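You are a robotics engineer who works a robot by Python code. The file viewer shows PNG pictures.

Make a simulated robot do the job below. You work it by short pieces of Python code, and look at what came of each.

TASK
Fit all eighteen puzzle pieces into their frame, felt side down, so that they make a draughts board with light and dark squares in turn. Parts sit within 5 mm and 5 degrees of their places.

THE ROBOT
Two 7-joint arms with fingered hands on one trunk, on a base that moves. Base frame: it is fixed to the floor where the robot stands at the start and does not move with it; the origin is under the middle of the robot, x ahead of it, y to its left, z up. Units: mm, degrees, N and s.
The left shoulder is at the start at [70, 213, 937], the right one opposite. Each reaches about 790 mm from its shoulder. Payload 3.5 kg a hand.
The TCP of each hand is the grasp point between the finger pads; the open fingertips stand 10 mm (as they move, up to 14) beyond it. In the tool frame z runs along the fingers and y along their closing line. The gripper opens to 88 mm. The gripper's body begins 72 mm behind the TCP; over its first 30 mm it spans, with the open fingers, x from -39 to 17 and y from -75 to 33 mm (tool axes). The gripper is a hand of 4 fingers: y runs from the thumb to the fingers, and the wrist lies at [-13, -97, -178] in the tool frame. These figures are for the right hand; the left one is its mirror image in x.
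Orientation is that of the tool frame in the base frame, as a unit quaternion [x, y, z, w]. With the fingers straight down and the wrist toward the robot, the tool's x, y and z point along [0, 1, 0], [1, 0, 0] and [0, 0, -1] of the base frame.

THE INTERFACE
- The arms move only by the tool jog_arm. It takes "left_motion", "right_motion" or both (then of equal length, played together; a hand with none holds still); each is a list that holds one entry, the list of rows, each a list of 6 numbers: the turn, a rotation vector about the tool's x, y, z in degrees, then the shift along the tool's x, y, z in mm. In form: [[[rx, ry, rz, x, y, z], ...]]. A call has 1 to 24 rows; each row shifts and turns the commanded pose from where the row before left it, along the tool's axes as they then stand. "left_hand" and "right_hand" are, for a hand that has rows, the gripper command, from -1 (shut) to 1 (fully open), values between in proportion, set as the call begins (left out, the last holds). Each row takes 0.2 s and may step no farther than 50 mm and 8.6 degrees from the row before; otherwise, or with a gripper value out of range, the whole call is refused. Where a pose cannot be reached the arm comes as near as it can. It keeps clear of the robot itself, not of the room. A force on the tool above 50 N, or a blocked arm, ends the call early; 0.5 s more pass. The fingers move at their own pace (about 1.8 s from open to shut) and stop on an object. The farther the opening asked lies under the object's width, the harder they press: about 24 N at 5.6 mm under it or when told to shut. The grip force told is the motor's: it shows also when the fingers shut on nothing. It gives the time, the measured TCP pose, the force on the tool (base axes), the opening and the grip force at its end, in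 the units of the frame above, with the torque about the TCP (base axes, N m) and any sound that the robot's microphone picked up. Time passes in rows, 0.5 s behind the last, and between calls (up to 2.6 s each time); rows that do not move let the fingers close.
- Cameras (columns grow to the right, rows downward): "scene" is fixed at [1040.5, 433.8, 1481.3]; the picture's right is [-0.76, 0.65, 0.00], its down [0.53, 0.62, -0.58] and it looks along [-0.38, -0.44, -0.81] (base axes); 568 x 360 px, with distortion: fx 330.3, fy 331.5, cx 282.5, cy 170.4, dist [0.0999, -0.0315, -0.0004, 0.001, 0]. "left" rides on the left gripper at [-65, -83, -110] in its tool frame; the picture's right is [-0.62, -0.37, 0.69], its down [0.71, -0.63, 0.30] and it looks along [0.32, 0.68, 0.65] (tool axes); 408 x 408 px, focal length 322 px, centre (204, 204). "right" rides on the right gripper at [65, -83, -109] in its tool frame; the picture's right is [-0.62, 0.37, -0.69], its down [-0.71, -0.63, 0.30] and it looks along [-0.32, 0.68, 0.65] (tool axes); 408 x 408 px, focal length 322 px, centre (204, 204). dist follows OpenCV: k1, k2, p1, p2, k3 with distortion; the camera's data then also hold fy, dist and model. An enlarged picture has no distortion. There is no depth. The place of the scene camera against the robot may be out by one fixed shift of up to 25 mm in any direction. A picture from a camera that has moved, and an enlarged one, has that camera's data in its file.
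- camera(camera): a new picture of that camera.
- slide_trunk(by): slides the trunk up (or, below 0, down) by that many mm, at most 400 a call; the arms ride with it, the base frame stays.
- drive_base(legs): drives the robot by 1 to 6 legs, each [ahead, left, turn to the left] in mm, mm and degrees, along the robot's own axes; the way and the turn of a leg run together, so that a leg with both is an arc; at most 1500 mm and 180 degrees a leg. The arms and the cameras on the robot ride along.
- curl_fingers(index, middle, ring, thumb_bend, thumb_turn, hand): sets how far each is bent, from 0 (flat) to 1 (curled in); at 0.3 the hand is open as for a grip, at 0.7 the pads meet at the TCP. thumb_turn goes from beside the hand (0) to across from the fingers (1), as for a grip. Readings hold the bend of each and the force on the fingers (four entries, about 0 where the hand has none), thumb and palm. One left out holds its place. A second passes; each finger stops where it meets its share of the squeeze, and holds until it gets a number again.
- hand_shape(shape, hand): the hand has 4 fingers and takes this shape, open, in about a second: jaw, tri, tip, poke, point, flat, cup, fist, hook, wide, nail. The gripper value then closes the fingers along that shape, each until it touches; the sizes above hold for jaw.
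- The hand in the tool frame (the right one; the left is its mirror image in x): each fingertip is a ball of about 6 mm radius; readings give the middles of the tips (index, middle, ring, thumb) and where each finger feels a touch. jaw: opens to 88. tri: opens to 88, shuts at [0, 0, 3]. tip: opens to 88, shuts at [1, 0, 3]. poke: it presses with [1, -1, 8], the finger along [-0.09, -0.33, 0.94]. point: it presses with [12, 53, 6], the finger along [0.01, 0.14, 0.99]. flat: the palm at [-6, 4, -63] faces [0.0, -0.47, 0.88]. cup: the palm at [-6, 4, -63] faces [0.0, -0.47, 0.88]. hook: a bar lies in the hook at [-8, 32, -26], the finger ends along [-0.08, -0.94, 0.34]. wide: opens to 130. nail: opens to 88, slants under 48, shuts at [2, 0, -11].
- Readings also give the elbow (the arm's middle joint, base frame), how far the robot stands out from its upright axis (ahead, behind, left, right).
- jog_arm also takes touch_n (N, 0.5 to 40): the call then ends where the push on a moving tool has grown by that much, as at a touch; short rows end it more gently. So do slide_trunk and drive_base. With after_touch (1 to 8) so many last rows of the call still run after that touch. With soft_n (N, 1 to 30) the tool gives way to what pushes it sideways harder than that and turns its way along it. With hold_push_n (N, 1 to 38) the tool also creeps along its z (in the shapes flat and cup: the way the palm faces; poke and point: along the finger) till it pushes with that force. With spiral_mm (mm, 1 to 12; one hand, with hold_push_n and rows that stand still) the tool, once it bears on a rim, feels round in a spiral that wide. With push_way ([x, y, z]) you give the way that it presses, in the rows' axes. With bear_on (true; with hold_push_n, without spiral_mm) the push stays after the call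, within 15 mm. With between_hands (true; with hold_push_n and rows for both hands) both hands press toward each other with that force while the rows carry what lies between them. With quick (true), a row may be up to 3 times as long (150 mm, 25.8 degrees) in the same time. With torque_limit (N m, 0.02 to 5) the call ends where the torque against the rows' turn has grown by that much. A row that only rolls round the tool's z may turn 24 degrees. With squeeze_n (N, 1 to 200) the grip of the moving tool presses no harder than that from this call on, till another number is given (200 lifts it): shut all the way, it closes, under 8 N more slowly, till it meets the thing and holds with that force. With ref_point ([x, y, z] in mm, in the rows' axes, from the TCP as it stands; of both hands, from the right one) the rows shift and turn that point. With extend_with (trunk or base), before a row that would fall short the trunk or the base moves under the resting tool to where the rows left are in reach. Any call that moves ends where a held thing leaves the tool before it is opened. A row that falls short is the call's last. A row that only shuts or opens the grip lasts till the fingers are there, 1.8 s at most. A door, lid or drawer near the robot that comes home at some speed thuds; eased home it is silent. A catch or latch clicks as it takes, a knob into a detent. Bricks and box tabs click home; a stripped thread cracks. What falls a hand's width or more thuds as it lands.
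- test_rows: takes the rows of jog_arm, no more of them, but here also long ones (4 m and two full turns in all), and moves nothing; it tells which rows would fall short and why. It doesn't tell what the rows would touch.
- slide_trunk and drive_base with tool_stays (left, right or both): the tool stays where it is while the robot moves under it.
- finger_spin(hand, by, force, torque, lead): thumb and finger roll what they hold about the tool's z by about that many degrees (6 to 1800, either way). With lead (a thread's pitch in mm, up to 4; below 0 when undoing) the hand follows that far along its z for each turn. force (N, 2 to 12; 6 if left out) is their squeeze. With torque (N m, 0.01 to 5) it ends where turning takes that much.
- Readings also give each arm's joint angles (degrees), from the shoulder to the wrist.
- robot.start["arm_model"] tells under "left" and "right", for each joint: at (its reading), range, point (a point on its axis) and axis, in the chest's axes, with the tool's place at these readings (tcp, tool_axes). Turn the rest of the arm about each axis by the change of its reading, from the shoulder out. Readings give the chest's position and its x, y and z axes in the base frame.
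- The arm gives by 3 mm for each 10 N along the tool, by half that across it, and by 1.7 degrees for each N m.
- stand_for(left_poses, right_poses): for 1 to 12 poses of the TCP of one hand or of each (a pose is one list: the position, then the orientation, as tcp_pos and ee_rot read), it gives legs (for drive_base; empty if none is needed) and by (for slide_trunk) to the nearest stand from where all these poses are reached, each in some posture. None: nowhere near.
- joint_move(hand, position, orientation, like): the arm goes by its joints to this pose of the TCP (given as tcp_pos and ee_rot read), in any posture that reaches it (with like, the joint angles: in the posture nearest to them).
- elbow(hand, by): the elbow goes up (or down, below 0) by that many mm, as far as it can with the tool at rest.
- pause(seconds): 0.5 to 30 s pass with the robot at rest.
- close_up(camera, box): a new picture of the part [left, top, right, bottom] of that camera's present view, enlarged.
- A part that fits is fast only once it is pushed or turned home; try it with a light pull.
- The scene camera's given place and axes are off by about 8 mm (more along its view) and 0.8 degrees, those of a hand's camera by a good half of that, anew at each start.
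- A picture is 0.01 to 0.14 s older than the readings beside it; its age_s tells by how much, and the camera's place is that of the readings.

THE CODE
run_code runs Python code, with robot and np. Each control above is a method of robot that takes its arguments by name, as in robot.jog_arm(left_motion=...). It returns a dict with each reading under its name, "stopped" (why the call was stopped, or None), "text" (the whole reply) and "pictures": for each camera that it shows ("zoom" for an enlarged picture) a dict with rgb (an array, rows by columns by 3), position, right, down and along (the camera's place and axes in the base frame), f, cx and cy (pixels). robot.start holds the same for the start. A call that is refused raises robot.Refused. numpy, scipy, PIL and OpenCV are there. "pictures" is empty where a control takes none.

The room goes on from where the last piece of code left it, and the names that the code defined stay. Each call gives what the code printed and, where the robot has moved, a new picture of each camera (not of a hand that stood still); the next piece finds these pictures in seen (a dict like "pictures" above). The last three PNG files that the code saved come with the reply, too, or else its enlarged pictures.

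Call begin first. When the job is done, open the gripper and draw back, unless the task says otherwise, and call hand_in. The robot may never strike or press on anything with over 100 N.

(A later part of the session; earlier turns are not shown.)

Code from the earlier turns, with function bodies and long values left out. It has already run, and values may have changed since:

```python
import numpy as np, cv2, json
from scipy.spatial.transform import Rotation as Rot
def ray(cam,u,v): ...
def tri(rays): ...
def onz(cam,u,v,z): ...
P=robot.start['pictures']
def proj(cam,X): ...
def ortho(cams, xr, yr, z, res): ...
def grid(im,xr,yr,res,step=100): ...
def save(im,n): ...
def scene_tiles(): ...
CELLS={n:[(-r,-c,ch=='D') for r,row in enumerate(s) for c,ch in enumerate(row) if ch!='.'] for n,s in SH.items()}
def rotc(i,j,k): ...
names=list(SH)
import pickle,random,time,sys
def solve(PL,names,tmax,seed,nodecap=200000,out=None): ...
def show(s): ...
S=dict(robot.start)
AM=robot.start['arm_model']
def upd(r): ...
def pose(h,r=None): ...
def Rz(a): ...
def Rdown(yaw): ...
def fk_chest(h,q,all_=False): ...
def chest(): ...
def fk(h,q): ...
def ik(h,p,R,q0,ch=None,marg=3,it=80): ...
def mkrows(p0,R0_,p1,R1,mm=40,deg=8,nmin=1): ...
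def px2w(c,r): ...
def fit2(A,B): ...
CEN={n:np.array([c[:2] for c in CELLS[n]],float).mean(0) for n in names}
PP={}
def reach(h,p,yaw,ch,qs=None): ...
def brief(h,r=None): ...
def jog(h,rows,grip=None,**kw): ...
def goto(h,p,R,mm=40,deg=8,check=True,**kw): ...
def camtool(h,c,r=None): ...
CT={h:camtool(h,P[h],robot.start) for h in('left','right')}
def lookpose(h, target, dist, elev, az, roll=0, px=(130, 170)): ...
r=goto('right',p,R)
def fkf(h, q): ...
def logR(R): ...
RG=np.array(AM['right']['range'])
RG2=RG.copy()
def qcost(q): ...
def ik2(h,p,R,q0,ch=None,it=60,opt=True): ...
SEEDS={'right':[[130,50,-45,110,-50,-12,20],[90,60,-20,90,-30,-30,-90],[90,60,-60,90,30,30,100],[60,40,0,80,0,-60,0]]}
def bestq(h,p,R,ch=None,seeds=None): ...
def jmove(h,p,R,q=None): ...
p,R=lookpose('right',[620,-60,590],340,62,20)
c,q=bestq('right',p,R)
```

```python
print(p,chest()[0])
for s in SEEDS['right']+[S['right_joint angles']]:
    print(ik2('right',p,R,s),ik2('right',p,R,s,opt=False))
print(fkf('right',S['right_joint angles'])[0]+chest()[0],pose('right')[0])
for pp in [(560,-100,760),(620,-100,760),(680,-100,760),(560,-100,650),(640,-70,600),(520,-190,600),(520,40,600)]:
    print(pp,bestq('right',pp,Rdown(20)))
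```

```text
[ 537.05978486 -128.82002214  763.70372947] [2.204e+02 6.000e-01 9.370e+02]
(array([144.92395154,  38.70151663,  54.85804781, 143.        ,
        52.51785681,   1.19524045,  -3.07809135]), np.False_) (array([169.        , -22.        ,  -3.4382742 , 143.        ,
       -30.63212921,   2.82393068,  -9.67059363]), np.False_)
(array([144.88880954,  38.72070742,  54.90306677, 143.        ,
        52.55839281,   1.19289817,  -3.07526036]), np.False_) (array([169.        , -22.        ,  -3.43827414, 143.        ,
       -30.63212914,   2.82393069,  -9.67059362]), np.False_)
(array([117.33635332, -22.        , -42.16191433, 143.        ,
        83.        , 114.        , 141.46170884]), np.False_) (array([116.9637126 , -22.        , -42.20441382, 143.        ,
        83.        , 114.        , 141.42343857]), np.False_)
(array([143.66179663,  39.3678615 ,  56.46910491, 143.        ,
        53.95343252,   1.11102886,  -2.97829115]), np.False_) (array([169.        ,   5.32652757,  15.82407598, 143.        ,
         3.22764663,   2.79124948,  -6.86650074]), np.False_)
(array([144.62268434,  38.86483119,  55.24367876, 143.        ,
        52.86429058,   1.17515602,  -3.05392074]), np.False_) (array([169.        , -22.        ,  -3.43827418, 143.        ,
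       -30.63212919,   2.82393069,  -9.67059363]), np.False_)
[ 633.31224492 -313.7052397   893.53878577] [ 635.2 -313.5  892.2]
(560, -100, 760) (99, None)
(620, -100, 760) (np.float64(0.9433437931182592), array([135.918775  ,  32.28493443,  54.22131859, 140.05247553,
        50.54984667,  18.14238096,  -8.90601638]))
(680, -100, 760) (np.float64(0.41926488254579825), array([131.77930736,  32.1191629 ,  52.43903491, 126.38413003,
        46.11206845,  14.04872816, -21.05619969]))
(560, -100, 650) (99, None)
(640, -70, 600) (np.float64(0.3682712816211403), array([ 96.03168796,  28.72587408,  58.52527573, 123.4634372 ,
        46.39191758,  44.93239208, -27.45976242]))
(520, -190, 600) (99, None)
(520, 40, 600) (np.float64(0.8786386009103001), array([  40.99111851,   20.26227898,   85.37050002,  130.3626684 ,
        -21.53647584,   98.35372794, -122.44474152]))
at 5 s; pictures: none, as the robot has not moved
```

```python
p,R=lookpose('right',[760,-190,590],260,60,0);c,q=bestq('right',p,R);print(p,c,q,chest()[0]+fkf('right',q)[3][3])
r=jmove('right',p,R,q);print(brief('right'),S['right_elbow'],S['chest position'])
def zoom(h,box): return robot.close_up(camera=h,box=[int(round(b)) for b in box])['pictures']['zoom']
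def cam(h): return robot.camera(camera=h)['pictures'][h]
c=cam('right');print(camtool('right',c))
uv,_=proj(c,[770,-190,590]);print(uv)
z=zoom('right',[uv[0]-45,uv[1]-45,uv[0]+45,uv[1]+45]);save(z['rgb'],'a.png');print({a:(b if a!='rgb' else b.shape) for a,b in z.items()},{a:(b if a!='rgb' else b.shape) for a,b in c.items()})
```

```text
[ 692.09093085 -231.68170952  691.01950681] 0.25320818824122676 [134.03092222  37.19617483  27.5226856  118.17768735  36.11075865
   7.79857127 -20.60601342] [ 480.75738771 -379.74442896 1088.43336393]
right p=[ 693.2 -231.4  690.4] yaw=0.3 tilt=11.1 F=[-0.5, 0.9, -0.1] gap=87.5 grip=0.0 q=[135  37  26 119  35   7 -20] stop=None [479.2, -377.6, 1090.9] [220.8, 0.7, 936.8]
(array([  65.77082213,  -84.78656251, -110.11497525]), array([[-0.61866626, -0.71600579, -0.32349954],
       [ 0.36977918, -0.62855748,  0.68425741],
       [-0.69331173,  0.30359839,  0.65364102]]))
[139.50313299 162.15754902]
{'position': array([ 630.9, -169.7,  816.7]), 'right': array([ 0.4946, -0.6384,  0.5899]), 'down': array([-0.675 , -0.7096, -0.2019]), 'along': array([ 0.5475, -0.2983, -0.7819]), 'f': 1459.7, 'cx': 494.1, 'cy': 394.4, 'age_s': 0.022, 'rgb': (408, 408, 3)} {'position': array([ 630.9, -169.7,  816.7]), 'right': array([ 0.4946, -0.6384,  0.5899]), 'down': array([-0.675 , -0.7096, -0.2019]), 'along': array([ 0.5475, -0.2983, -0.7819]), 'f': 322.0, 'cx': 204.0, 'cy': 204.0, 'age_s': 0.022, 'rgb': (408, 408, 3)}
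at 8 s; pictures: scene, right, a.png
```

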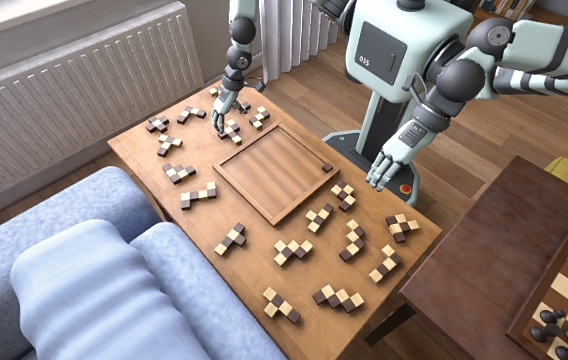

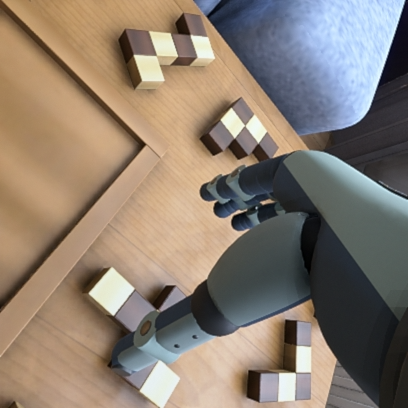

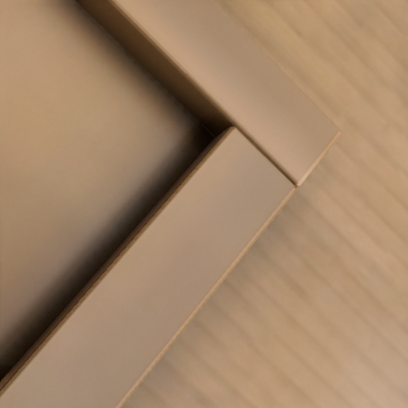

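```python
z1=zoom('right',[112,0,222,110]);z2=zoom('right',[75,258,145,328]);z3=zoom('right',[240,312,330,402])
save(cv2.resize(z1['rgb'],None,fx=2,fy=2,interpolation=cv2.INTER_CUBIC),'a.png');save(cv2.resize(z2['rgb'],None,fx=2,fy=2,interpolation=cv2.INTER_CUBIC),'b.png');save(cv2.resize(z3['rgb'],None,fx=2,fy=2,interpolation=cv2.INTER_CUBIC),'c.png')
```

```text
at 8 s; pictures: a.png, b.png, c.png
```

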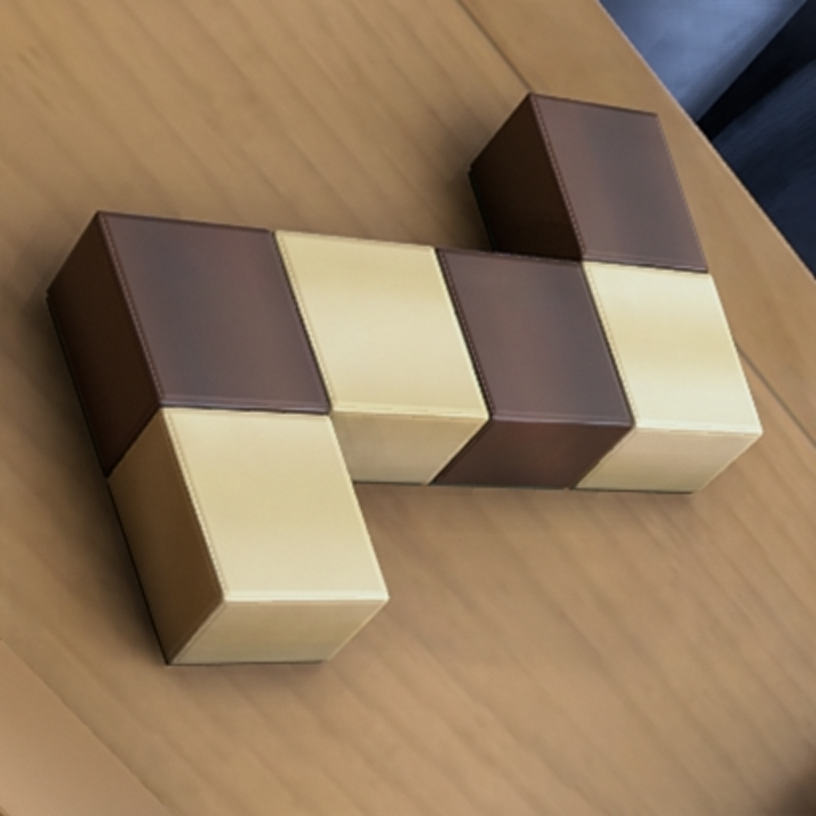

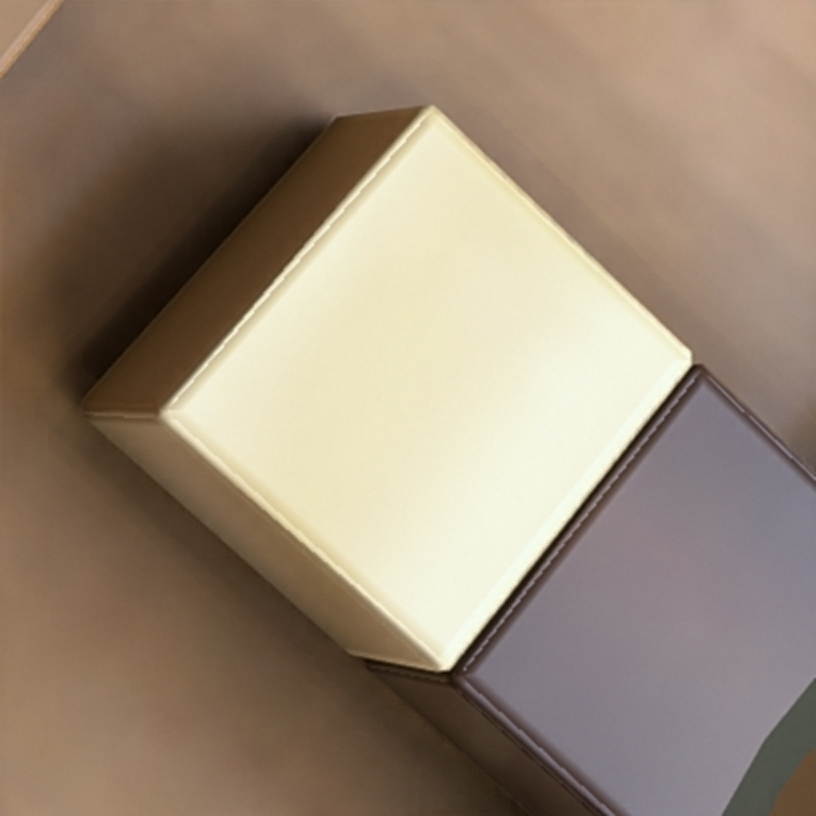

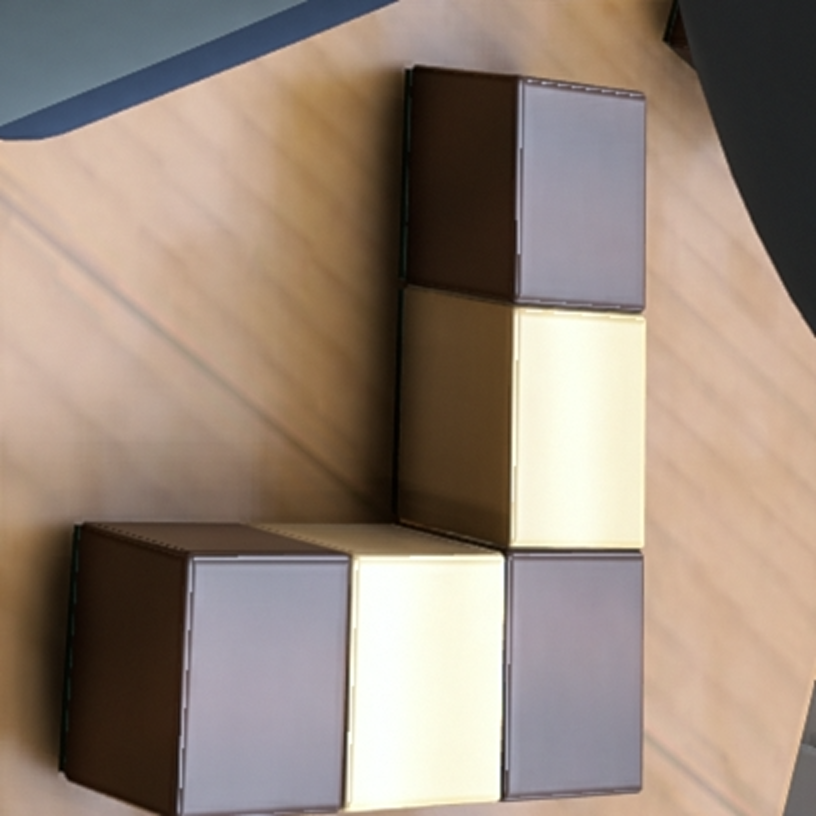

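```python
from scipy.optimize import least_squares
from scipy.ndimage import map_coordinates, gaussian_filter1d
GEO=dict(a=26.2,g=0.4,H=18.0)
CELLS['#']=[(0,0,True)];CEN['#']=np.zeros(2)
def build_edges(n):
    cs={(i,j):d for i,j,d in CELLS[n]};E=[]
    # entry: A(3) G(3) Z dir(3) type nrm(2) dark
    for (i,j),dk in cs.items():
        c=np.array([i,j],float)-CEN[n]
        for d in [(1,0),(0,1),(-1,0),(0,-1)]:
            d=np.array(d);t=np.array([-d[1],d[0]]);nb=(i+d[0],j+d[1]) in cs
            for s in(-0.28,0,0.28):
                A=c+0.5*d+s*t
                if nb:
                    if not dk: E.append([*A,0,0,0,*t,0,0,*d,dk])
                else:
                    E.append([*A,*(-d),0,*t,0,1,*d,dk]);E.append([*A,*(-d),-1,*t,0,2,*d,dk])
            if not nb:
                nt=(i+t[0],j+t[1]) in cs;nd=(i+t[0]+d[0],j+t[1]+d[1]) in cs
                for zf in(-0.3,-0.65):
                    if not nt: E.append([*(c+0.5*d+0.5*t),*(-d-t),zf,0,0,1,3,*(d+t),dk])
                    elif not nd: E.append([*(c+0.5*d+0.5*t),*(-d),zf,0,0,1,4,*d,dk])
    E=np.array(E,float)
    return dict(A=E[:,0:2],G=E[:,2:4],Z=E[:,4],T=E[:,5:8],ty=E[:,8].astype(int),N=E[:,9:11],dk=E[:,11]>0)
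ED={n:build_edges(n) for n in CELLS}
def epts(n,geo=None,idx=slice(None)):
    g=geo or GEO;e=ED[n];return np.c_[e['A'][idx]*g['a']+e['G'][idx]*g['g'],e['Z'][idx]*g['H']]
def cellxy(n): return (np.array([c[:2] for c in CELLS[n]],float)-CEN[n])*GEO['a']
def occl(X,cp,objs):
    # objs: list of (n,t,R); is the ray X->cp blocked
    out=np.zeros(len(X),bool);a=GEO['a']/2-0.7
    for n,t,R in objs:
        o=(X-t)@R;d=(cp-X)@R;d=np.where(np.abs(d)<1e-9,1e-9,d);C=cellxy(n)
        lo=np.c_[C-a,np.full(len(C),-GEO['H'])];hi=np.c_[C+a,np.full(len(C),-0.3)]
        t1=(lo[None]-o[:,None])/d[:,None];t2=(hi[None]-o[:,None])/d[:,None]
        tn=np.minimum(t1,t2).max(-1);tf=np.maximum(t1,t2).min(-1)
        out|=((tf>np.maximum(tn,0))&(tn<1)).any(1)
    return out
def handmask(c):
    if '_hm' not in c:
        f=cv2.GaussianBlur(c['rgb'],(0,0),1.5).astype(int)
        m=((f[...,1]>=f[...,0]-1)&(f[...,0]<225)&(f[...,2]>=f[...,0]-4)).astype(np.uint8)
        k=max(3,int(c['f']/322*3)|1);m=cv2.morphologyEx(m,cv2.MORPH_OPEN,np.ones((k,k),np.uint8))
        k=max(3,int(c['f']/322*5)|1);c['_hm']=cv2.dilate(m,np.ones((k,k),np.uint8))>0
    return c['_hm']
def measure(c,X,T,rng_mm,half=2.6,sig_mm=0.3,usemask=True,minc=6):
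    # look for edges near the 3D points X (direction T); gives pixels, strength
    uv,dep=proj(c,X);uv2,_=proj(c,X+T*half);tv=uv2-uv;L=np.linalg.norm(tv,axis=1)+1e-9;nv=np.c_[-tv[:,1],tv[:,0]]/L[:,None]
    s=c['f']/np.median(dep);sig=max(0.9,sig_mm*s);K=int(np.ceil(rng_mm*s+3*sig));offs=np.arange(-K,K+0.01,0.5)
    al=np.linspace(-1,1,9);pts=uv[:,None,None,:]+offs[None,:,None,None]*nv[:,None,None,:]+al[None,None,:,None]*tv[:,None,None,:]
    h,w=c['rgb'].shape[:2]
    ok=(pts[...,0].min((1,2))>1)&(pts[...,0].max((1,2))<w-2)&(pts[...,1].min((1,2))>1)&(pts[...,1].max((1,2))<h-2)&(dep>20)&(L>1.5)
    mx=pts[...,0].reshape(len(X),-1).astype(np.float32);my=pts[...,1].reshape(len(X),-1).astype(np.float32)
    pr=cv2.remap(c['rgb'].astype(np.float32),mx,my,cv2.INTER_LINEAR).reshape(len(X),len(offs),9,3).mean(2)
    if usemask:
        hm=cv2.remap(handmask(c).astype(np.uint8),mx,my,cv2.INTER_NEAREST);ok&=hm.max(1)==0
    gr=np.linalg.norm(gaussian_filter1d(np.sqrt(pr+5)*22,sig*2,axis=1,order=1),axis=2)*2*sig*2.5
    wgt=np.exp(-0.5*(offs/(rng_mm*s*0.9))**2)*(np.abs(offs)<=rng_mm*s)
    pk=np.zeros_like(gr,bool);pk[:,1:-1]=(gr[:,1:-1]>=gr[:,:-2])&(gr[:,1:-1]>gr[:,2:])
    sc=gr*wgt*pk;k=np.clip(sc.argmax(1),1,len(offs)-2);r=np.arange(len(X));g0,g1,g2=gr[r,k-1],gr[r,k],gr[r,k+1]
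    off=offs[k]+0.25*np.clip((g0-g2)/(g0-2*g1+g2-1e-9),-1,1);ok&=(sc[r,k]>0)&(g1>minc)
    return uv+off[:,None]*nv,nv,g1,ok
def findedges(c,n,t,R,rng_mm,others=(),types=(0,1,2,3,4)):
    e=ED[n];X=epts(n)@R.T+t;T=e['T']@R.T;cp=np.array(c['position'])
    Xo=X+np.c_[e['N']*0.35*(e['ty']>0)[:,None],0.3*(e['ty']<2)]@R.T
    v=np.isin(e['ty'],types)
    for s in(-3.5,3.5): v&=~occl(Xo+s*T,cp,[(n,t,R)]+list(others))
    idx=np.where(v)[0]
    if len(idx)==0: return None
    uv,nv,g,ok=measure(c,X[idx],T[idx],rng_mm)
    return dict(idx=idx[ok],uv=uv[ok],nv=nv[ok],g=g[ok])
def eres(c,X,m):
    uv,dep=proj(c,X);return ((uv-m['uv'])*m['nv']).sum(1)*dep/c['f']
def tR(pp,z): return np.array([pp[0],pp[1],z]),Rz(pp[2])
def coarse(c,n,pp,z,rxy=18,rth=6):
    C=cellxy(n);dk=np.array([x[2] for x in CELLS[n]]);o=np.array([(u,v) for u in(-.42,0,.42) for v in(-.42,0,.42)])*GEO['a']
    pts=(C[:,None]+o[None]).reshape(-1,2);dk=np.repeat(dk,9)
    f=cv2.GaussianBlur(c['rgb'],(0,0),1).astype(np.float32)
    yl=f[...,0]+f[...,1]-0.5*f[...,2];hm=handmask(c);h,w=yl.shape
    gr=f[...,1]/(f[...,0]+1)
    best=(-1e9,None)
    d=np.arange(-rxy,rxy+.1,1.0);D=np.array([(u,v) for u in d for v in d])
    for th in np.arange(-rth,rth+.1,1.5):
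        q=pts@Rz(pp[2]+th)[:2,:2].T+pp[:2];X=q[None]+D[:,None];uv,_=proj(c,np.concatenate([X,np.full(X.shape[:2]+(1,),z)],-1))
        u=np.round(uv[...,0]).astype(int);v=np.round(uv[...,1]).astype(int);ok=(u>=0)&(u<w)&(v>=0)&(v<h);u=np.clip(u,0,w-1);v=np.clip(v,0,h-1);ok&=~hm[v,u]
        val=yl[v,u];med=np.median(yl[~hm]);sc=(np.clip((val-med)/med,-.35,.35)*np.where(dk,-1,1)*ok).sum(1)/len(pts)-1e-5*(D**2).sum(1)
        k=sc.argmax()
        if sc[k]>best[0]: best=(sc[k],np.r_[pp[:2]+D[k],pp[2]+th])
    return best
def draw(c,objs,ms=(),sc=2):
    im=cv2.resize(c['rgb'],None,fx=sc,fy=sc,interpolation=cv2.INTER_CUBIC)
    for n,t,R in objs:
        e=ED[n];k=e['ty']<2;X=epts(n)[k]@R.T+t;T=e['T'][k]@R.T
        a,_=proj(c,X-2*T);b,_=proj(c,X+2*T)
        for u,v in zip(a,b): cv2.line(im,tuple(np.int32(((u+.5)*sc-.5)*16)),tuple(np.int32(((v+.5)*sc-.5)*16)),(0,255,0),1,cv2.LINE_AA,4)
    for m in ms:
        for u in m['uv']: cv2.circle(im,tuple(np.int32(((u+.5)*sc-.5)*16)),24,(255,0,0),-1,cv2.LINE_AA,4)
    return im
def fitfree(c,n,t,R,geo_free=False,rngs=(4,2,1,0.8),dof=6):
    for rg in rngs:
        m=findedges(c,n,t,R,rg);Xm=epts(n,idx=m['idx'])
        def mk(x): return t+x[:3],Rot.from_rotvec(x[3:6]/50).as_matrix()@R
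        def f(x):
            tt,RR=mk(x);g=dict(GEO,g=GEO['g']+x[6],H=GEO['H']+x[7]) if geo_free else GEO
            return np.r_[eres(c,epts(n,g,m['idx'])@RR.T+tt,m),x*0.01]
        s=least_squares(f,np.zeros(8),loss='soft_l1',f_scale=rg/5);t,R=mk(s.x)
        if geo_free: GEO['g']+=s.x[6];GEO['H']+=s.x[7]
    return t,R,m,s.fun[:-8]
sc,pp=coarse(z1,'C',PP['C'],600);print(sc,pp)
t,R,m,res=fitfree(z1,'C',*tR(pp,600),geo_free=True,rngs=(4,3,2,1,1));print(t,Rot.from_matrix(R).as_euler('xyz',degrees=True),GEO,res.std(),len(res))
save(draw(z1,[('C',t,R)],[m]),'a.png')
```

```text
0.19208452736767628 [ 875.375      -136.875       -28.93129917]
[ 905.6222202  -133.03178085  574.57479497] [  0.23976901  -0.11660915 -29.31949527] {'a': 26.2, 'g': np.float64(0.5924823199542115), 'H': np.float64(33.360481678927435)} 0.20410942706130622 71
at 8 s; pictures: a.png
```

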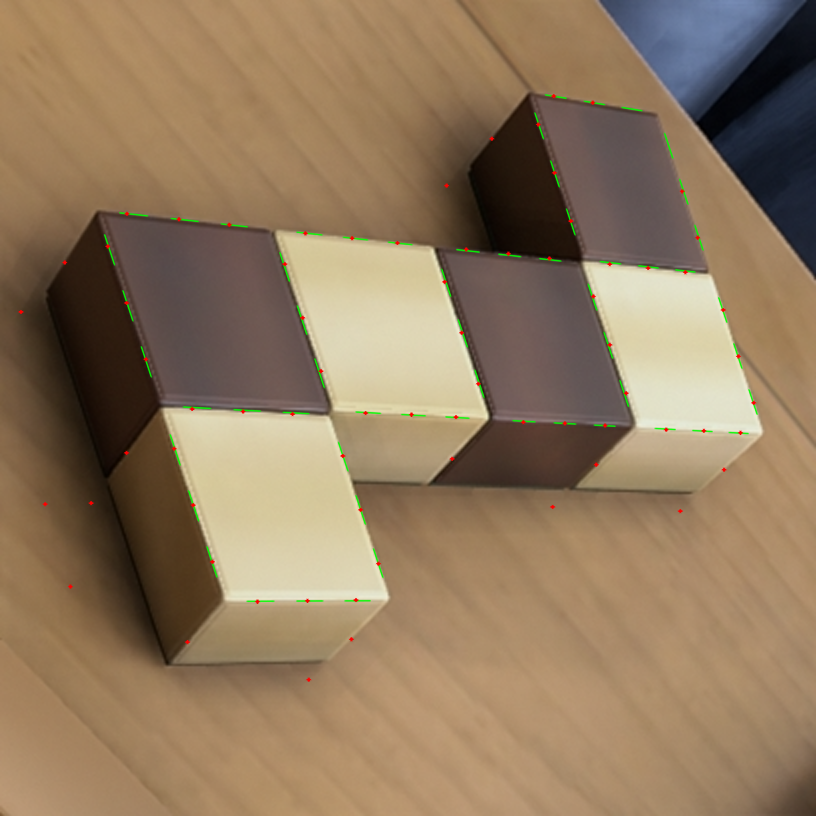

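```python
GEO.update(a=26.0,g=0.5,H=20.0);ZT=577.0
c0=c
for n in 'CDHG':
    sc,pp=coarse(c0,n,PP[n]+[13,12,0],ZT,rxy=25);print(n,round(sc,3),pp-PP[n])
cl=cam('left')
for n in 'AMLON':
    sc,pp=coarse(cl,n,PP[n]+[13,12,0],ZT,rxy=25);print(n,round(sc,3),pp-PP[n])
t,R,m,res=fitfree(z1,'C',*tR([905,-133,-29.3],ZT),rngs=(4,3,2,1,1));print(t,res.std(),len(res))
for H in(16,18,20,22,24):
    GEO['H']=H;m=findedges(z1,'C',t,R,1.5,types=(2,));print(H,len(m['idx']),np.median(m['g']),np.median(np.abs(eres(z1,epts('C',idx=m['idx'])@R.T+t,m))))
```

```text
C 0.312 [10. 12.  0.]
D 0.254 [12.  15.   1.5]
H 0.155 [16. 13.  0.]
G 0.166 [16.  19.   1.5]
A 0.264 [10. -1.  0.]
M 0.312 [ 7. -3.  0.]
L 0.304 [7.  2.  1.5]
O 0.211 [ 2.   0.  -1.5]
N 0.316 [ 2.   2.  -1.5]
[ 907.13628351 -132.86798489  573.29327822] 0.38081154831678604 88
16 17 67.13871540785993 0.4549590808704843
18 17 67.58335562378332 0.5076719758902279
20 17 48.41157037659069 1.0397685224830837
22 17 12.366978237403362 0.8042447887989987
24 15 11.391606400681756 0.529910575385304
at 8 s; pictures: none, as the robot has not moved
```

```python
GEO['H']=17.0;ZT=575.0
PP0={n:v.copy() for n,v in PP.items()}
for n in names:
    y=PP0[n][1];PP[n]=PP0[n]+[8-0.018*y,8-0.02*y,0]
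PP['#']=np.array([522,48,2.5])
VIEWS=[]
def tile(h,c,n,t,R,marg=10,minpx=68):
    C=cellxy(n);a=GEO['a']/2+marg;X=np.array([[x+u,y+v,z] for x,y in C for u in(-a,a) for v in(-a,a) for z in(0,-GEO['H'])])@R.T+t
    uv,d=proj(c,X);lo=np.clip(uv.min(0),0,408);hi=np.clip(uv.max(0),0,408);s=min(408,max(minpx,(hi-lo).max()));m=(lo+hi)/2
    m=np.clip(m,s/2,408-s/2);return zoom(h,[m[0]-s/2,m[1]-s/2,m[0]+s/2,m[1]+s/2])
def visfrac(c,n,t,R):
    C=cellxy(n);X=np.c_[C,np.zeros(len(C))]@R.T+t;uv,d=proj(c,X);u=np.round(uv).astype(int)
    ok=(d>30)&(u.min(1)>8)&(u.max(1)<400);u=np.clip(u,0,407);return (ok&~handmask(c)[u[:,1],u[:,0]]).mean()
def takeview(h,cand=None,maxd=480,minvis=0.8,marg=14):
    c=cam(h);v=dict(h=h,c=c,tcp=pose(h),tiles={},q=list(S[h+'_joint angles']),chest=chest())
    for n in (cand or names+['#']):
        t,R=tR(PP[n],ZT)
        if np.linalg.norm(t-c['position'])<maxd and visfrac(c,n,t,R)>=minvis: v['tiles'][n]=tile(h,c,n,t,R,marg)
    VIEWS.append(v);return v
v=takeview('right');print(list(v['tiles']))
plan=[([860,-260,575],300,65,0),([860,-330,575],260,55,-20),([800,-330,575],300,75,-35),([860,-220,575],280,60,35),([800,-300,575],300,50,25),([760,-350,575],280,60,-55),([720,-330,575],250,70,60),([880,-200,575],200,60,10),([700,-300,575],190,50,-10)]
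for tg,d,e,az in plan:
    p,R=lookpose('right',tg,d,e,az);cst,q=bestq('right',p,R);print(np.round(p),round(cst,2))
```

```text
['C', 'D', 'G']
[ 784. -300.  717.] 0.18
[ 774. -342.  670.] 0.14
[ 733. -338.  727.] 0.21
[ 819. -297.  693.] 0.17
[ 715. -378.  695.] 0.2
[ 683. -309.  693.] 0.35
[ 736. -393.  676.] 0.16
[ 850. -252.  624.] 0.22
[ 653. -339.  610.] 0.26
at 8 s; pictures: 047_zoom.png, 048_zoom.png, 049_zoom.png
```

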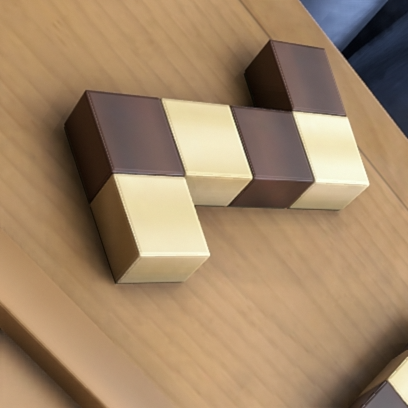

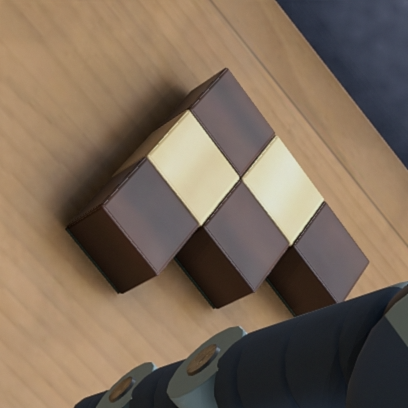

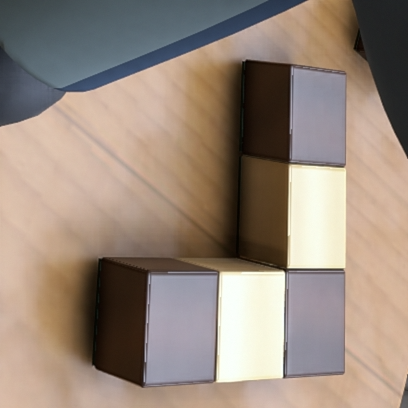

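```python
def move(h,p,R,**kw):
    try: return goto(h,p,R,**kw)
    except RuntimeError as e:
        print('joint move:',str(e)[:90]);return jmove(h,p,R)
plan[-2]=([880,-200,575],230,60,10);plan[-1]=([700,-300,575],240,55,-10)
for tg,d,e,az in plan:
    p,R=lookpose('right',tg,d,e,az);assert p[2]>645
    move('right',p,R);v=takeview('right');print(brief('right'),list(v['tiles']),np.round(camtool('right',v['c'])[0],1),np.round(pose('right')[0]-p,1))
save(np.hstack([v['c']['rgb'] for v in VIEWS[1:5]]),'a.png');save(np.hstack([v['c']['rgb'] for v in VIEWS[5:9]]),'b.png')
```

```text
right p=[ 784.2 -302.7  719.5] yaw=0.3 tilt=15.5 F=[0.0, 0.1, -0.7] gap=87.5 grip=0.1 q=[130  33  24  87  32 -18 -34] stop=None ['D'] [  64.8  -82.4 -107.8] [-0.1 -2.3  2.3]
right p=[ 773.8 -340.5  668.7] yaw=-19.9 tilt=5.8 F=[0.5, 0.2, 0.2] gap=87.6 grip=0.0 q=[126  39  24  97  35   7 -18] stop=None ['D', 'E'] [  66.4  -82.6 -109.3] [-0.6  1.3 -1.7]
right p=[ 732.  -337.8  727.9] yaw=-34.2 tilt=26.1 F=[0.3, -0.5, 0.6] gap=87.6 grip=0.0 q=[133  39  26  90  50 -21  -8] stop=None ['D', 'E', 'H'] [  67.9  -82.2 -108.6] [-1.3 -0.2  1. ]
right p=[ 819.6 -295.1  693.2] yaw=35.5 tilt=10.5 F=[0.6, 0.7, 0.7] gap=87.6 grip=0.0 q=[119  31  22  72  13 -32 -65] stop=None ['C', 'D'] [  66.   -83.  -108.9] [ 0.3  2.4 -0.1]
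right p=[ 715.2 -378.   694.7] yaw=24.7 tilt=1.0 F=[-0.3, 0.0, -0.9] gap=87.6 grip=0.1 q=[146  59   6 103  17 -12 -75] stop=None ['C', 'D'] [  66.4  -83.1 -108.7] [-0.2  0.1  0.1]
right p=[ 683.  -309.5  694. ] yaw=-54.9 tilt=10.4 F=[1.1, 0.2, -0.2] gap=87.6 grip=0.1 q=[134  33  27 116  58   5  34] stop=None ['E', 'F', 'H'] [  65.9  -83.1 -108.7] [ 0.5 -0.2  0.7]
right p=[ 734.6 -395.   674.1] yaw=61.0 tilt=20.9 F=[-0.3, 0.1, -0.3] gap=87.6 grip=0.1 q=[123  36   8  73  14 -48 -96] stop=None ['C', 'F', 'H'] [  64.   -82.3 -110.1] [-1.3 -2.3 -1.5]
right p=[ 838.5 -251.1  649.6] yaw=9.7 tilt=10.5 F=[0.0, 0.7, 0.3] gap=87.6 grip=0.1 q=[111  27  33  74  27 -13 -43] stop=None ['C', 'D'] [  67.   -83.  -110.1] [ 3.1  1.5 -0.4]
right p=[ 627.8 -330.8  657.1] yaw=-9.6 tilt=5.9 F=[0.8, -0.2, -0.6] gap=87.6 grip=0.1 q=[145  65  14 130  41  25 -33] stop=None ['H'] [  64.7  -82.7 -109.1] [-0.8 -0.6  3.1]
at 24 s; pictures: scene, right, a.png, b.png
```

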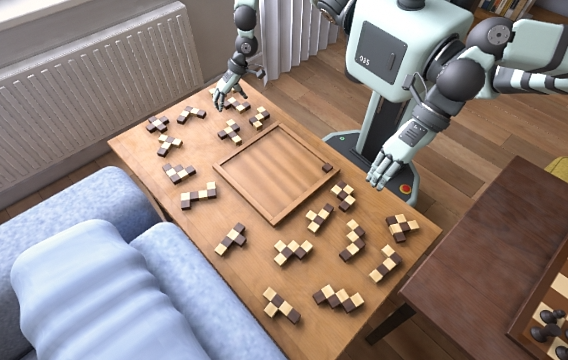

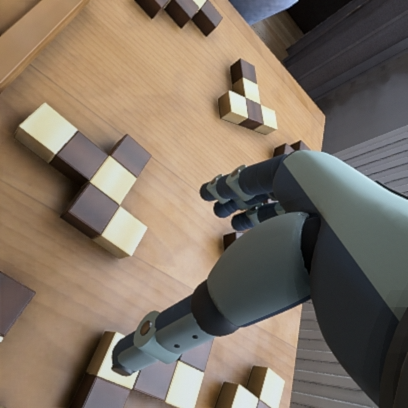

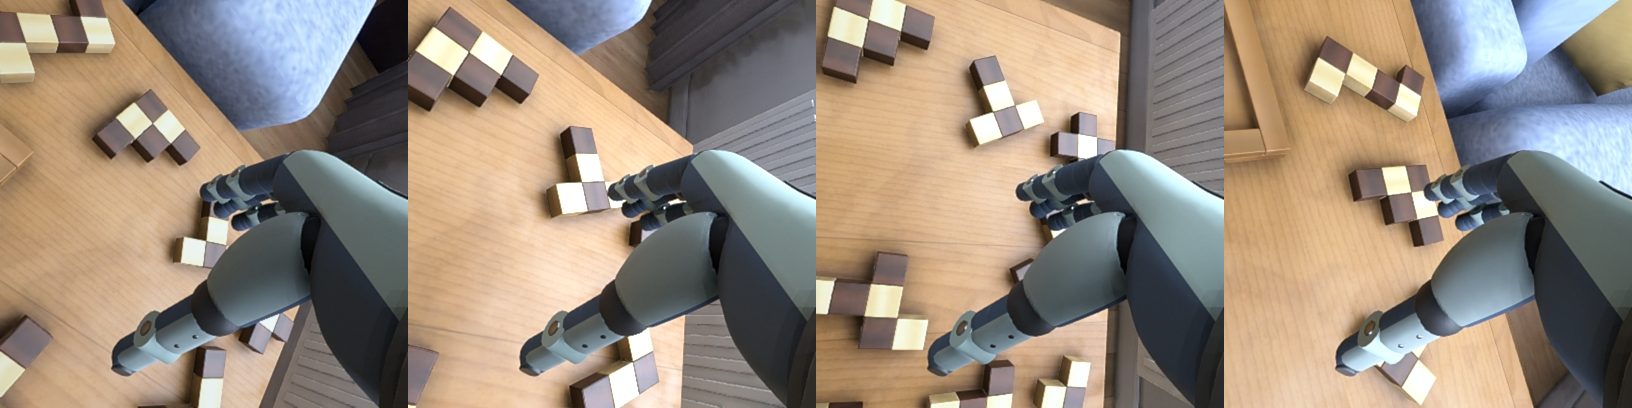

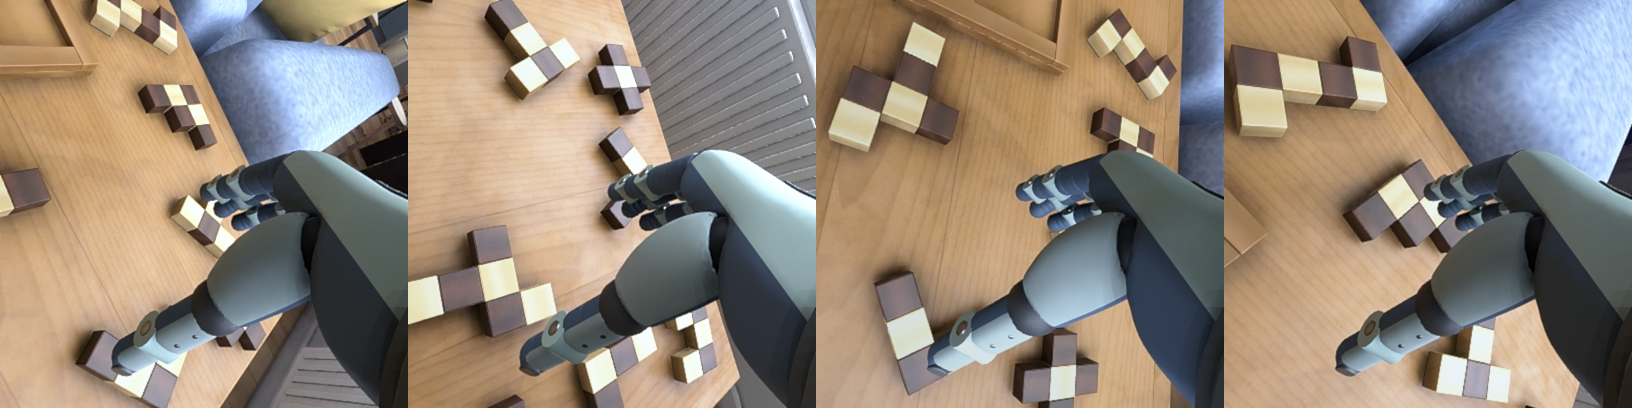

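```python
from scipy.sparse import lil_matrix
MNT={'right':np.zeros(6),'left':np.zeros(6),'scene':np.zeros(6)}  # shift (camera axes, mm), turn (camera axes, deg)
def ortho_R(c):
    u,_,vt=np.linalg.svd(np.array([c['right'],c['down'],c['along']]).T);return u@vt
def corr(c,m,d=None):
    Rc=ortho_R(c);p=np.array(c['position'])+Rc@m[:3];Rc=Rc@Rot.from_rotvec(np.radians(m[3:6])).as_matrix()
    if d is not None: p=p+d[:3];Rc=Rot.from_rotvec(np.radians(d[3:6])).as_matrix()@Rc
    o=dict(c);o.update(position=p,right=Rc[:,0],down=Rc[:,1],along=Rc[:,2]);return o
def fit3(c,n,pp,z,rngs=(4,2.5,1.5,1,0.8),others=(),freez=False):
    pp=np.array(pp,float)
    for rg in rngs:
        m=findedges(c,n,*tR(pp,z),rg,others)
        if m is None or len(m['idx'])<8: return pp,z,None,None
        Xm=epts(n,idx=m['idx'])
        def f(x):
            t,R=tR(pp+x[:3],z+(x[3] if freez else 0));return np.r_[eres(c,Xm@R.T+t,m),x*0.01]
        s=least_squares(f,np.zeros(4),loss='soft_l1',f_scale=rg/5);pp=pp+s.x[:3];z=z+(s.x[3] if freez else 0)
    return pp,z,m,s.fun[:-4]
def initobs(v):
    v['obs']={}
    for n,c in v['tiles'].items():
        handmask(c);cc=corr(c,MNT[v['h']]);sc,pp=coarse(cc,n,PP[n],ZT,rxy=12,rth=3)
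        pp,z,m,res=fit3(cc,n,pp,ZT,freez=True)
        if m is None: print('  fail',n);continue
        t,R,m,res=fitfree(cc,n,*tR(pp,z),rngs=(1,0.8))
        print('  ',n,round(sc,2),np.round(pp,1),round(z,1),len(res),round(np.median(np.abs(res)),2))
        if np.median(np.abs(res))<0.2 and len(res)>25: v['obs'][n]=m
for i,v in enumerate(VIEWS): print(i);initobs(v)
```

```text
0
   C 0.35 [ 904.1 -133.1  -29.3] 575.9 88 0.1
   D 0.34 [ 9.097e+02 -2.495e+02 -7.000e-01] 576.3 74 0.09
   G 0.25 [ 744.1 -451.4   29.7] 575.6 59 0.11
1
   D 0.35 [ 9.092e+02 -2.509e+02 -9.000e-01] 573.9 76 0.09
2
   D 0.34 [ 9.123e+02 -2.516e+02 -7.000e-01] 575.8 68 0.08
   E 0.27 [ 879.3 -376.6   31.7] 575.2 66 0.1
3
   D 0.3 [ 9.082e+02 -2.501e+02 -8.000e-01] 574.1 70 0.08
   E 0.3 [ 874.6 -374.8   31.6] 573.9 79 0.1
   H 0.31 [ 677.3 -287.    -1.8] 573.4 72 0.11
4
   C 0.35 [ 902.  -131.2  -29.4] 575.6 91 0.09
   D 0.33 [ 9.082e+02 -2.475e+02 -8.000e-01] 575.4 70 0.07
5
   C 0.29 [ 904.4 -130.4  -29.5] 576.3 67 0.12
   D 0.34 [ 9.109e+02 -2.464e+02 -7.000e-01] 575.9 82 0.09
6
   E 0.28 [ 876.2 -378.5   31.7] 574.3 75 0.09
   F 0.23 [ 859.2 -483.7    6.2] 575.0 74 0.08
   H 0.31 [ 678.4 -290.5   -1.8] 575.0 71 0.11
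7
   C 0.35 [ 899.8 -133.2  -29.2] 576.8 88 0.12
   F 0.23 [ 857.6 -479.1    6.2] 573.7 56 0.07
   H 0.35 [ 675.9 -286.2   -1.5] 574.8 87 0.09
8
   C 0.35 [ 904.3 -133.6  -29.3] 575.6 91 0.11
   D 0.27 [ 9.109e+02 -2.499e+02 -6.000e-01] 575.2 67 0.08
9
   H 0.34 [ 681.6 -287.2   -1.6] 575.6 85 0.12
at 24 s; pictures: none, as the robot has not moved
```

```python
def bundle(views,sig_p=0.7,sig_r=0.1,verbose=True,fixgeo=False):
    global ZT
    ns=sorted({n for v in views for n in v['obs']});hs=sorted({v['h'] for v in views})
    x0=np.r_[ZT,GEO['a'],GEO['g'],GEO['H'],np.concatenate([MNT[h] for h in hs]),np.concatenate([PP[n] for n in ns]),np.zeros(6*len(views))]
    oM=4;oP=oM+6*len(hs);oV=oP+3*len(ns);blocks=[]
    def f(x,rec=False):
        g=dict(a=x[1],g=x[2],H=x[3]);out=[]
        for i,v in enumerate(views):
            k=oM+6*hs.index(v['h']);d=x[oV+6*i:oV+6*i+6];cb=corr(v['c'],x[k:k+6],d)
            for n,m in v['obs'].items():
                j=oP+3*ns.index(n);t,R=tR(x[j:j+3],x[0]);c=dict(cb,f=v['tiles'][n]['f'],cx=v['tiles'][n]['cx'],cy=v['tiles'][n]['cy'])
                r=eres(c,epts(n,g,m['idx'])@R.T+t,m)/0.2;r=np.sign(r)*np.sqrt(2*(np.sqrt(1+r*r)-1))*0.4;out.append(r)
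                if rec: blocks.append((len(r),[0,1,2,3,*range(k,k+6),*range(j,j+3),*range(oV+6*i,oV+6*i+6)]))
            out.append(np.r_[d[:3]/sig_p,d[3:]/sig_r])
            if rec: blocks.append((6,list(range(oV+6*i,oV+6*i+6))))
        out.append(np.r_[x[oM:oP]/np.tile([5,5,5,.6,.6,.6],len(hs))])
        if rec: blocks.append((6*len(hs),list(range(oM,oP))))
        out.append((x[:4]-x0[:4])*(100 if fixgeo else 0.001))
        if rec: blocks.append((4,[0,1,2,3]))
        return np.concatenate(out)
    r0=f(x0,True);Sp=lil_matrix((len(r0),len(x0)),dtype=int);o=0
    for L,cols in blocks: Sp[o:o+L,cols]=1;o+=L
    from scipy.optimize._numdiff import approx_derivative,group_columns
    gp=group_columns(Sp)
    s=least_squares(f,x0,jac=lambda x:approx_derivative(f,x,method='2-point',abs_step=1e-5,sparsity=(Sp,gp)).toarray(),max_nfev=40);x=s.x
    sd=np.sqrt(np.diag(np.linalg.inv(s.jac.T@s.jac)))
    ZT=x[0];GEO.update(a=x[1],g=x[2],H=x[3])
    for k,h in enumerate(hs): MNT[h]=x[oM+6*k:oM+6*k+6]
    for j,n in enumerate(ns): PP[n]=x[oP+3*j:oP+3*j+3]
    for i,v in enumerate(views): v['d']=x[oV+6*i:oV+6*i+6]
    if verbose:
        print('cost',s.cost,len(r0),'ZT,a,g,H',np.round(x[:4],2),np.round(sd[:4],2))
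        for k,h in enumerate(hs): print(h,np.round(MNT[h],2),np.round(sd[oM+6*k:oM+6*k+6],2))
        for i,v in enumerate(views): print(i,np.round(v['d'],2),np.round(camtool(v['h'],v['c'],{v['h']+'_tcp_pos':v['tcp'][0],v['h']+'_ee_rot':Rot.from_matrix(v['tcp'][1]).as_quat()})[0],1),list(v['obs']))
def reobs(views,rg=0.8):
    for v in views:
        for n in list(v['obs']):
            cc=corr(v['tiles'][n],MNT[v['h']],v['d']);v['obs'][n]=findedges(cc,n,*tR(PP[n],ZT),rg,[(k,*tR(PP[k],ZT)) for k in names if k!=n and np.linalg.norm(PP[k][:2]-PP[n][:2])<130])
np.set_printoptions(suppress=True,linewidth=160)
t=time.time();bundle(VIEWS,verbose=False);reobs(VIEWS);bundle(VIEWS);print(time.time()-t)
```

```text
cost 86.83235411327983 1726 ZT,a,g,H [586.1   25.88   0.57  16.78] [1.99 0.09 0.03 0.11]
right [ 5.85  0.38 -8.85 -0.21 -0.14  0.05] [1.17 0.68 1.71 0.12 0.07 0.15]
0 [ 0.54 -0.35 -0.33 -0.01 -0.   -0.03] [  65.8  -84.8 -110.1] ['C', 'D', 'G']
1 [ 0.23  0.63  0.39  0.06 -0.05  0.07] [  64.8  -82.4 -107.8] ['D']
2 [-1.    0.11 -0.03  0.01  0.06 -0.02] [  66.4  -82.6 -109.3] ['D', 'E']
3 [ 0.27 -0.03  0.33 -0.02 -0.02  0.08] [  67.9  -82.2 -108.6] ['D', 'E', 'H']
4 [ 0.44 -0.42 -0.06 -0.04 -0.02 -0.01] [  66.   -83.  -108.9] ['C', 'D']
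5 [ 0.29 -0.63  0.27 -0.05 -0.03 -0.04] [  66.4  -83.1 -108.7] ['C', 'D']
6 [ 0.56  0.08 -0.09 -0.02 -0.09  0.04] [  65.9  -83.1 -108.7] ['E', 'F', 'H']
7 [-0.37  0.81 -0.18 -0.01  0.04 -0.04] [  64.   -82.3 -110.1] ['C', 'F', 'H']
8 [-0.64  0.09 -0.13  0.03  0.05 -0.05] [  67.   -83.  -110.1] ['C', 'D']
9 [-0.31 -0.29 -0.18 -0.03  0.03 -0.02] [  64.7  -82.7 -109.1] ['H']
2.787898302078247
at 24 s; pictures: none, as the robot has not moved
```

```python
move('right',[640,-330,800],Rdown(0))
move('left',[640,230,860],Rdown(60));print(brief('left'))
c1=cam('left');save(cv2.resize(c1['rgb'],None,fx=2,fy=2),'a.png')
s1=cam('scene');save(cv2.resize(s1['rgb'],None,fx=2,fy=2),'b.png')
```

```text
left p=[639.7 229.1 857.6] yaw=60.0 tilt=0.2 F=[0.7, 0.2, 0.3] gap=87.7 grip=0.0 q=[158  14  40 125  72 -23  51] stop=None
at 28 s; pictures: scene, right, left, a.png, b.png
```

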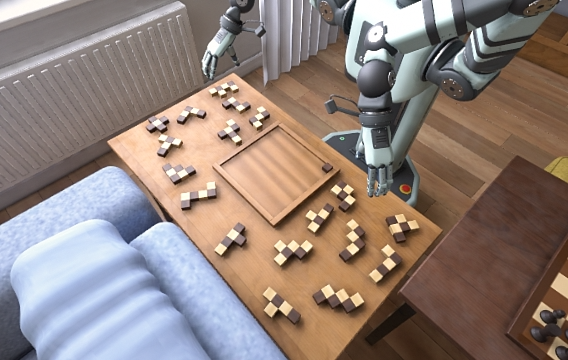

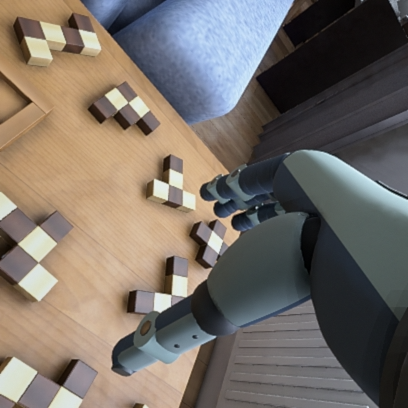

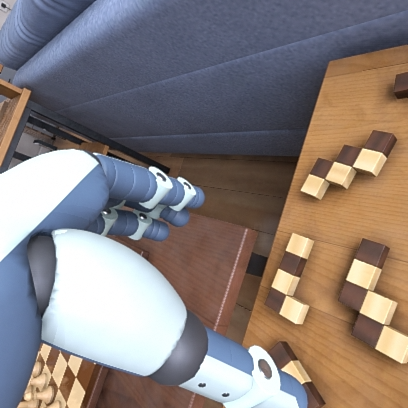

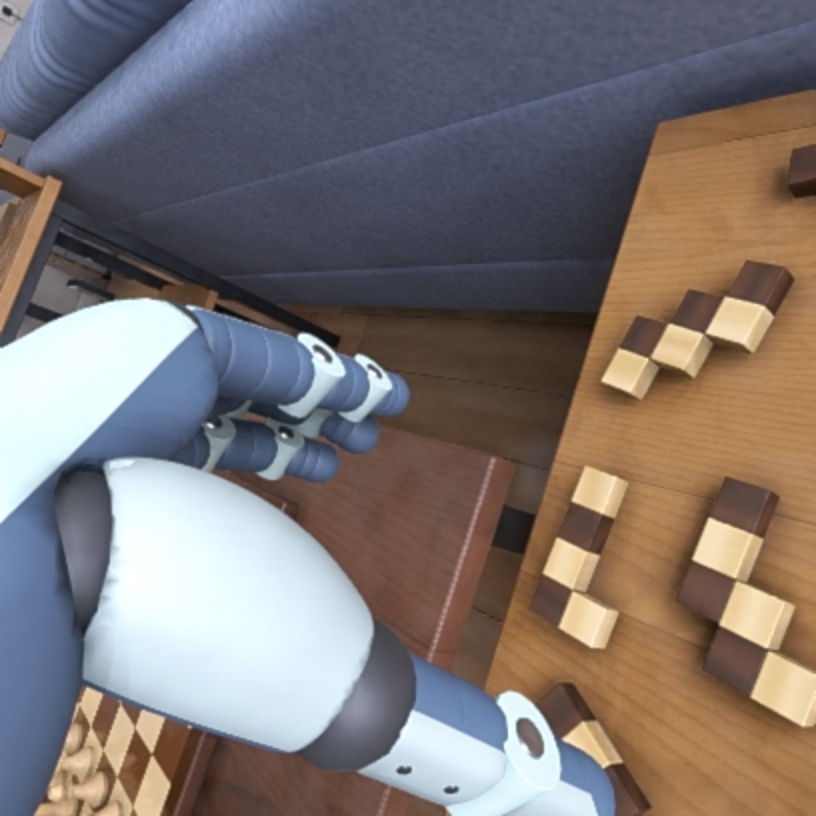

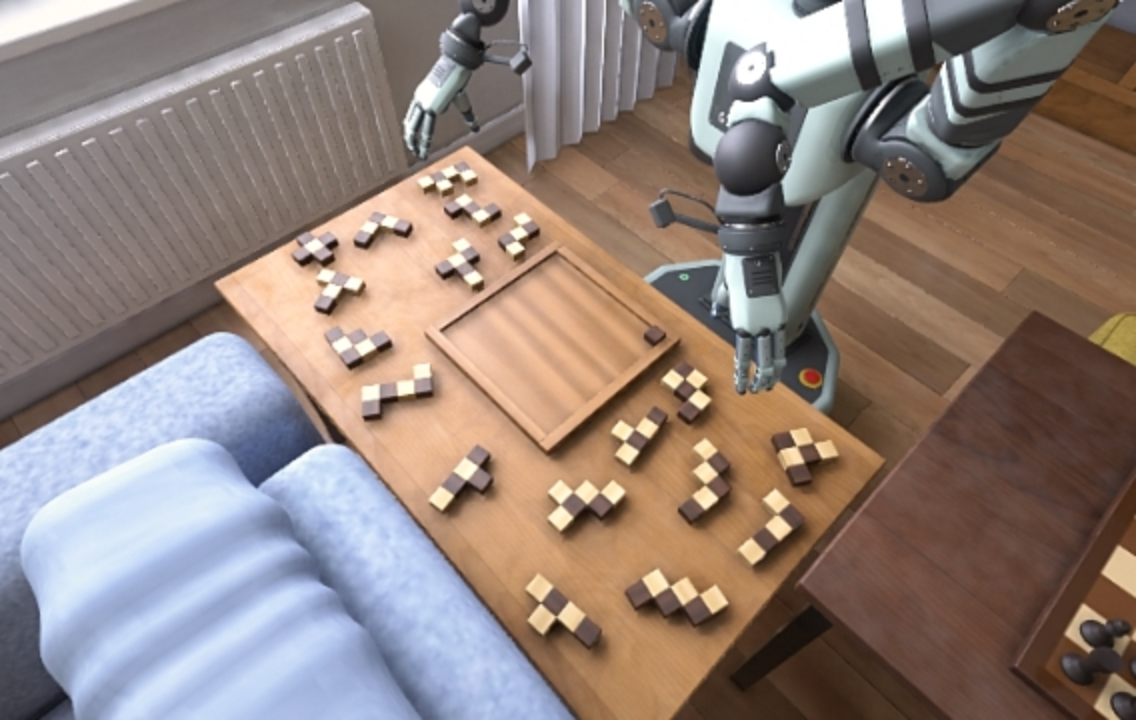

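```python
print('side table corner',tri([ray(c1,246,229),ray(s1,401,293)]))
print('table far left corner',onz(c1,329,62,565),'right cam table corner',onz(VIEWS[3]['c'],303,30,565))
plan=[([800,250,580],300,65,0),([860,230,580],260,55,20),([780,270,580],300,80,35),([850,120,580],280,60,-35),([780,200,580],300,45,-25),([740,280,580],280,60,50),([720,250,580],270,85,-50),([880,180,580],250,60,-10),([700,250,580],300,40,10),([800,170,580],300,88,0)]
for tg,d,e,az in plan:
    p,R=lookpose('left',tg,d,e,az);cst,q=bestq('left',p,R);print(np.round(p),round(cst,2),np.round(p+R@[0,-50,0]),np.round(p+R@[0,50,0]))
```

```text
side table corner (array([663.47625702, 436.96438146, 613.32777672]), [np.float64(6.925531510427278), np.float64(6.925531510427276)])
table far left corner [964.87326977 431.10249389 565.        ] right cam table corner [1019.02268606 -514.83271528  565.        ]
[723. 290. 721.] 0.16 [675. 290. 734.] [771. 289. 707.]
[773. 241. 674.] 0.2 [727. 224. 679.] [820. 258. 669.]
[722. 285. 734.] 0.2 [686. 261. 759.] [758. 309. 709.]
[808. 198. 697.] 0.14 [767. 226. 706.] [848. 170. 687.]
[684. 281. 688.] 0.19 [639. 302. 685.] [730. 260. 692.]
[659. 245. 697.] 0.53 [627. 207. 706.] [690. 282. 687.]
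[742. 299. 706.] 0.3 [717. 331. 735.] [767. 267. 677.]
[824. 232. 671.] 0.15 [775. 241. 680.] [872. 224. 661.]
[567. 258. 678.] 99 [518. 250. 670.] [616. 267. 686.]
[782. 219. 737.] 0.6 [743. 221. 768.] [822. 218. 706.]
at 28 s; pictures: none, as the robot has not moved
```

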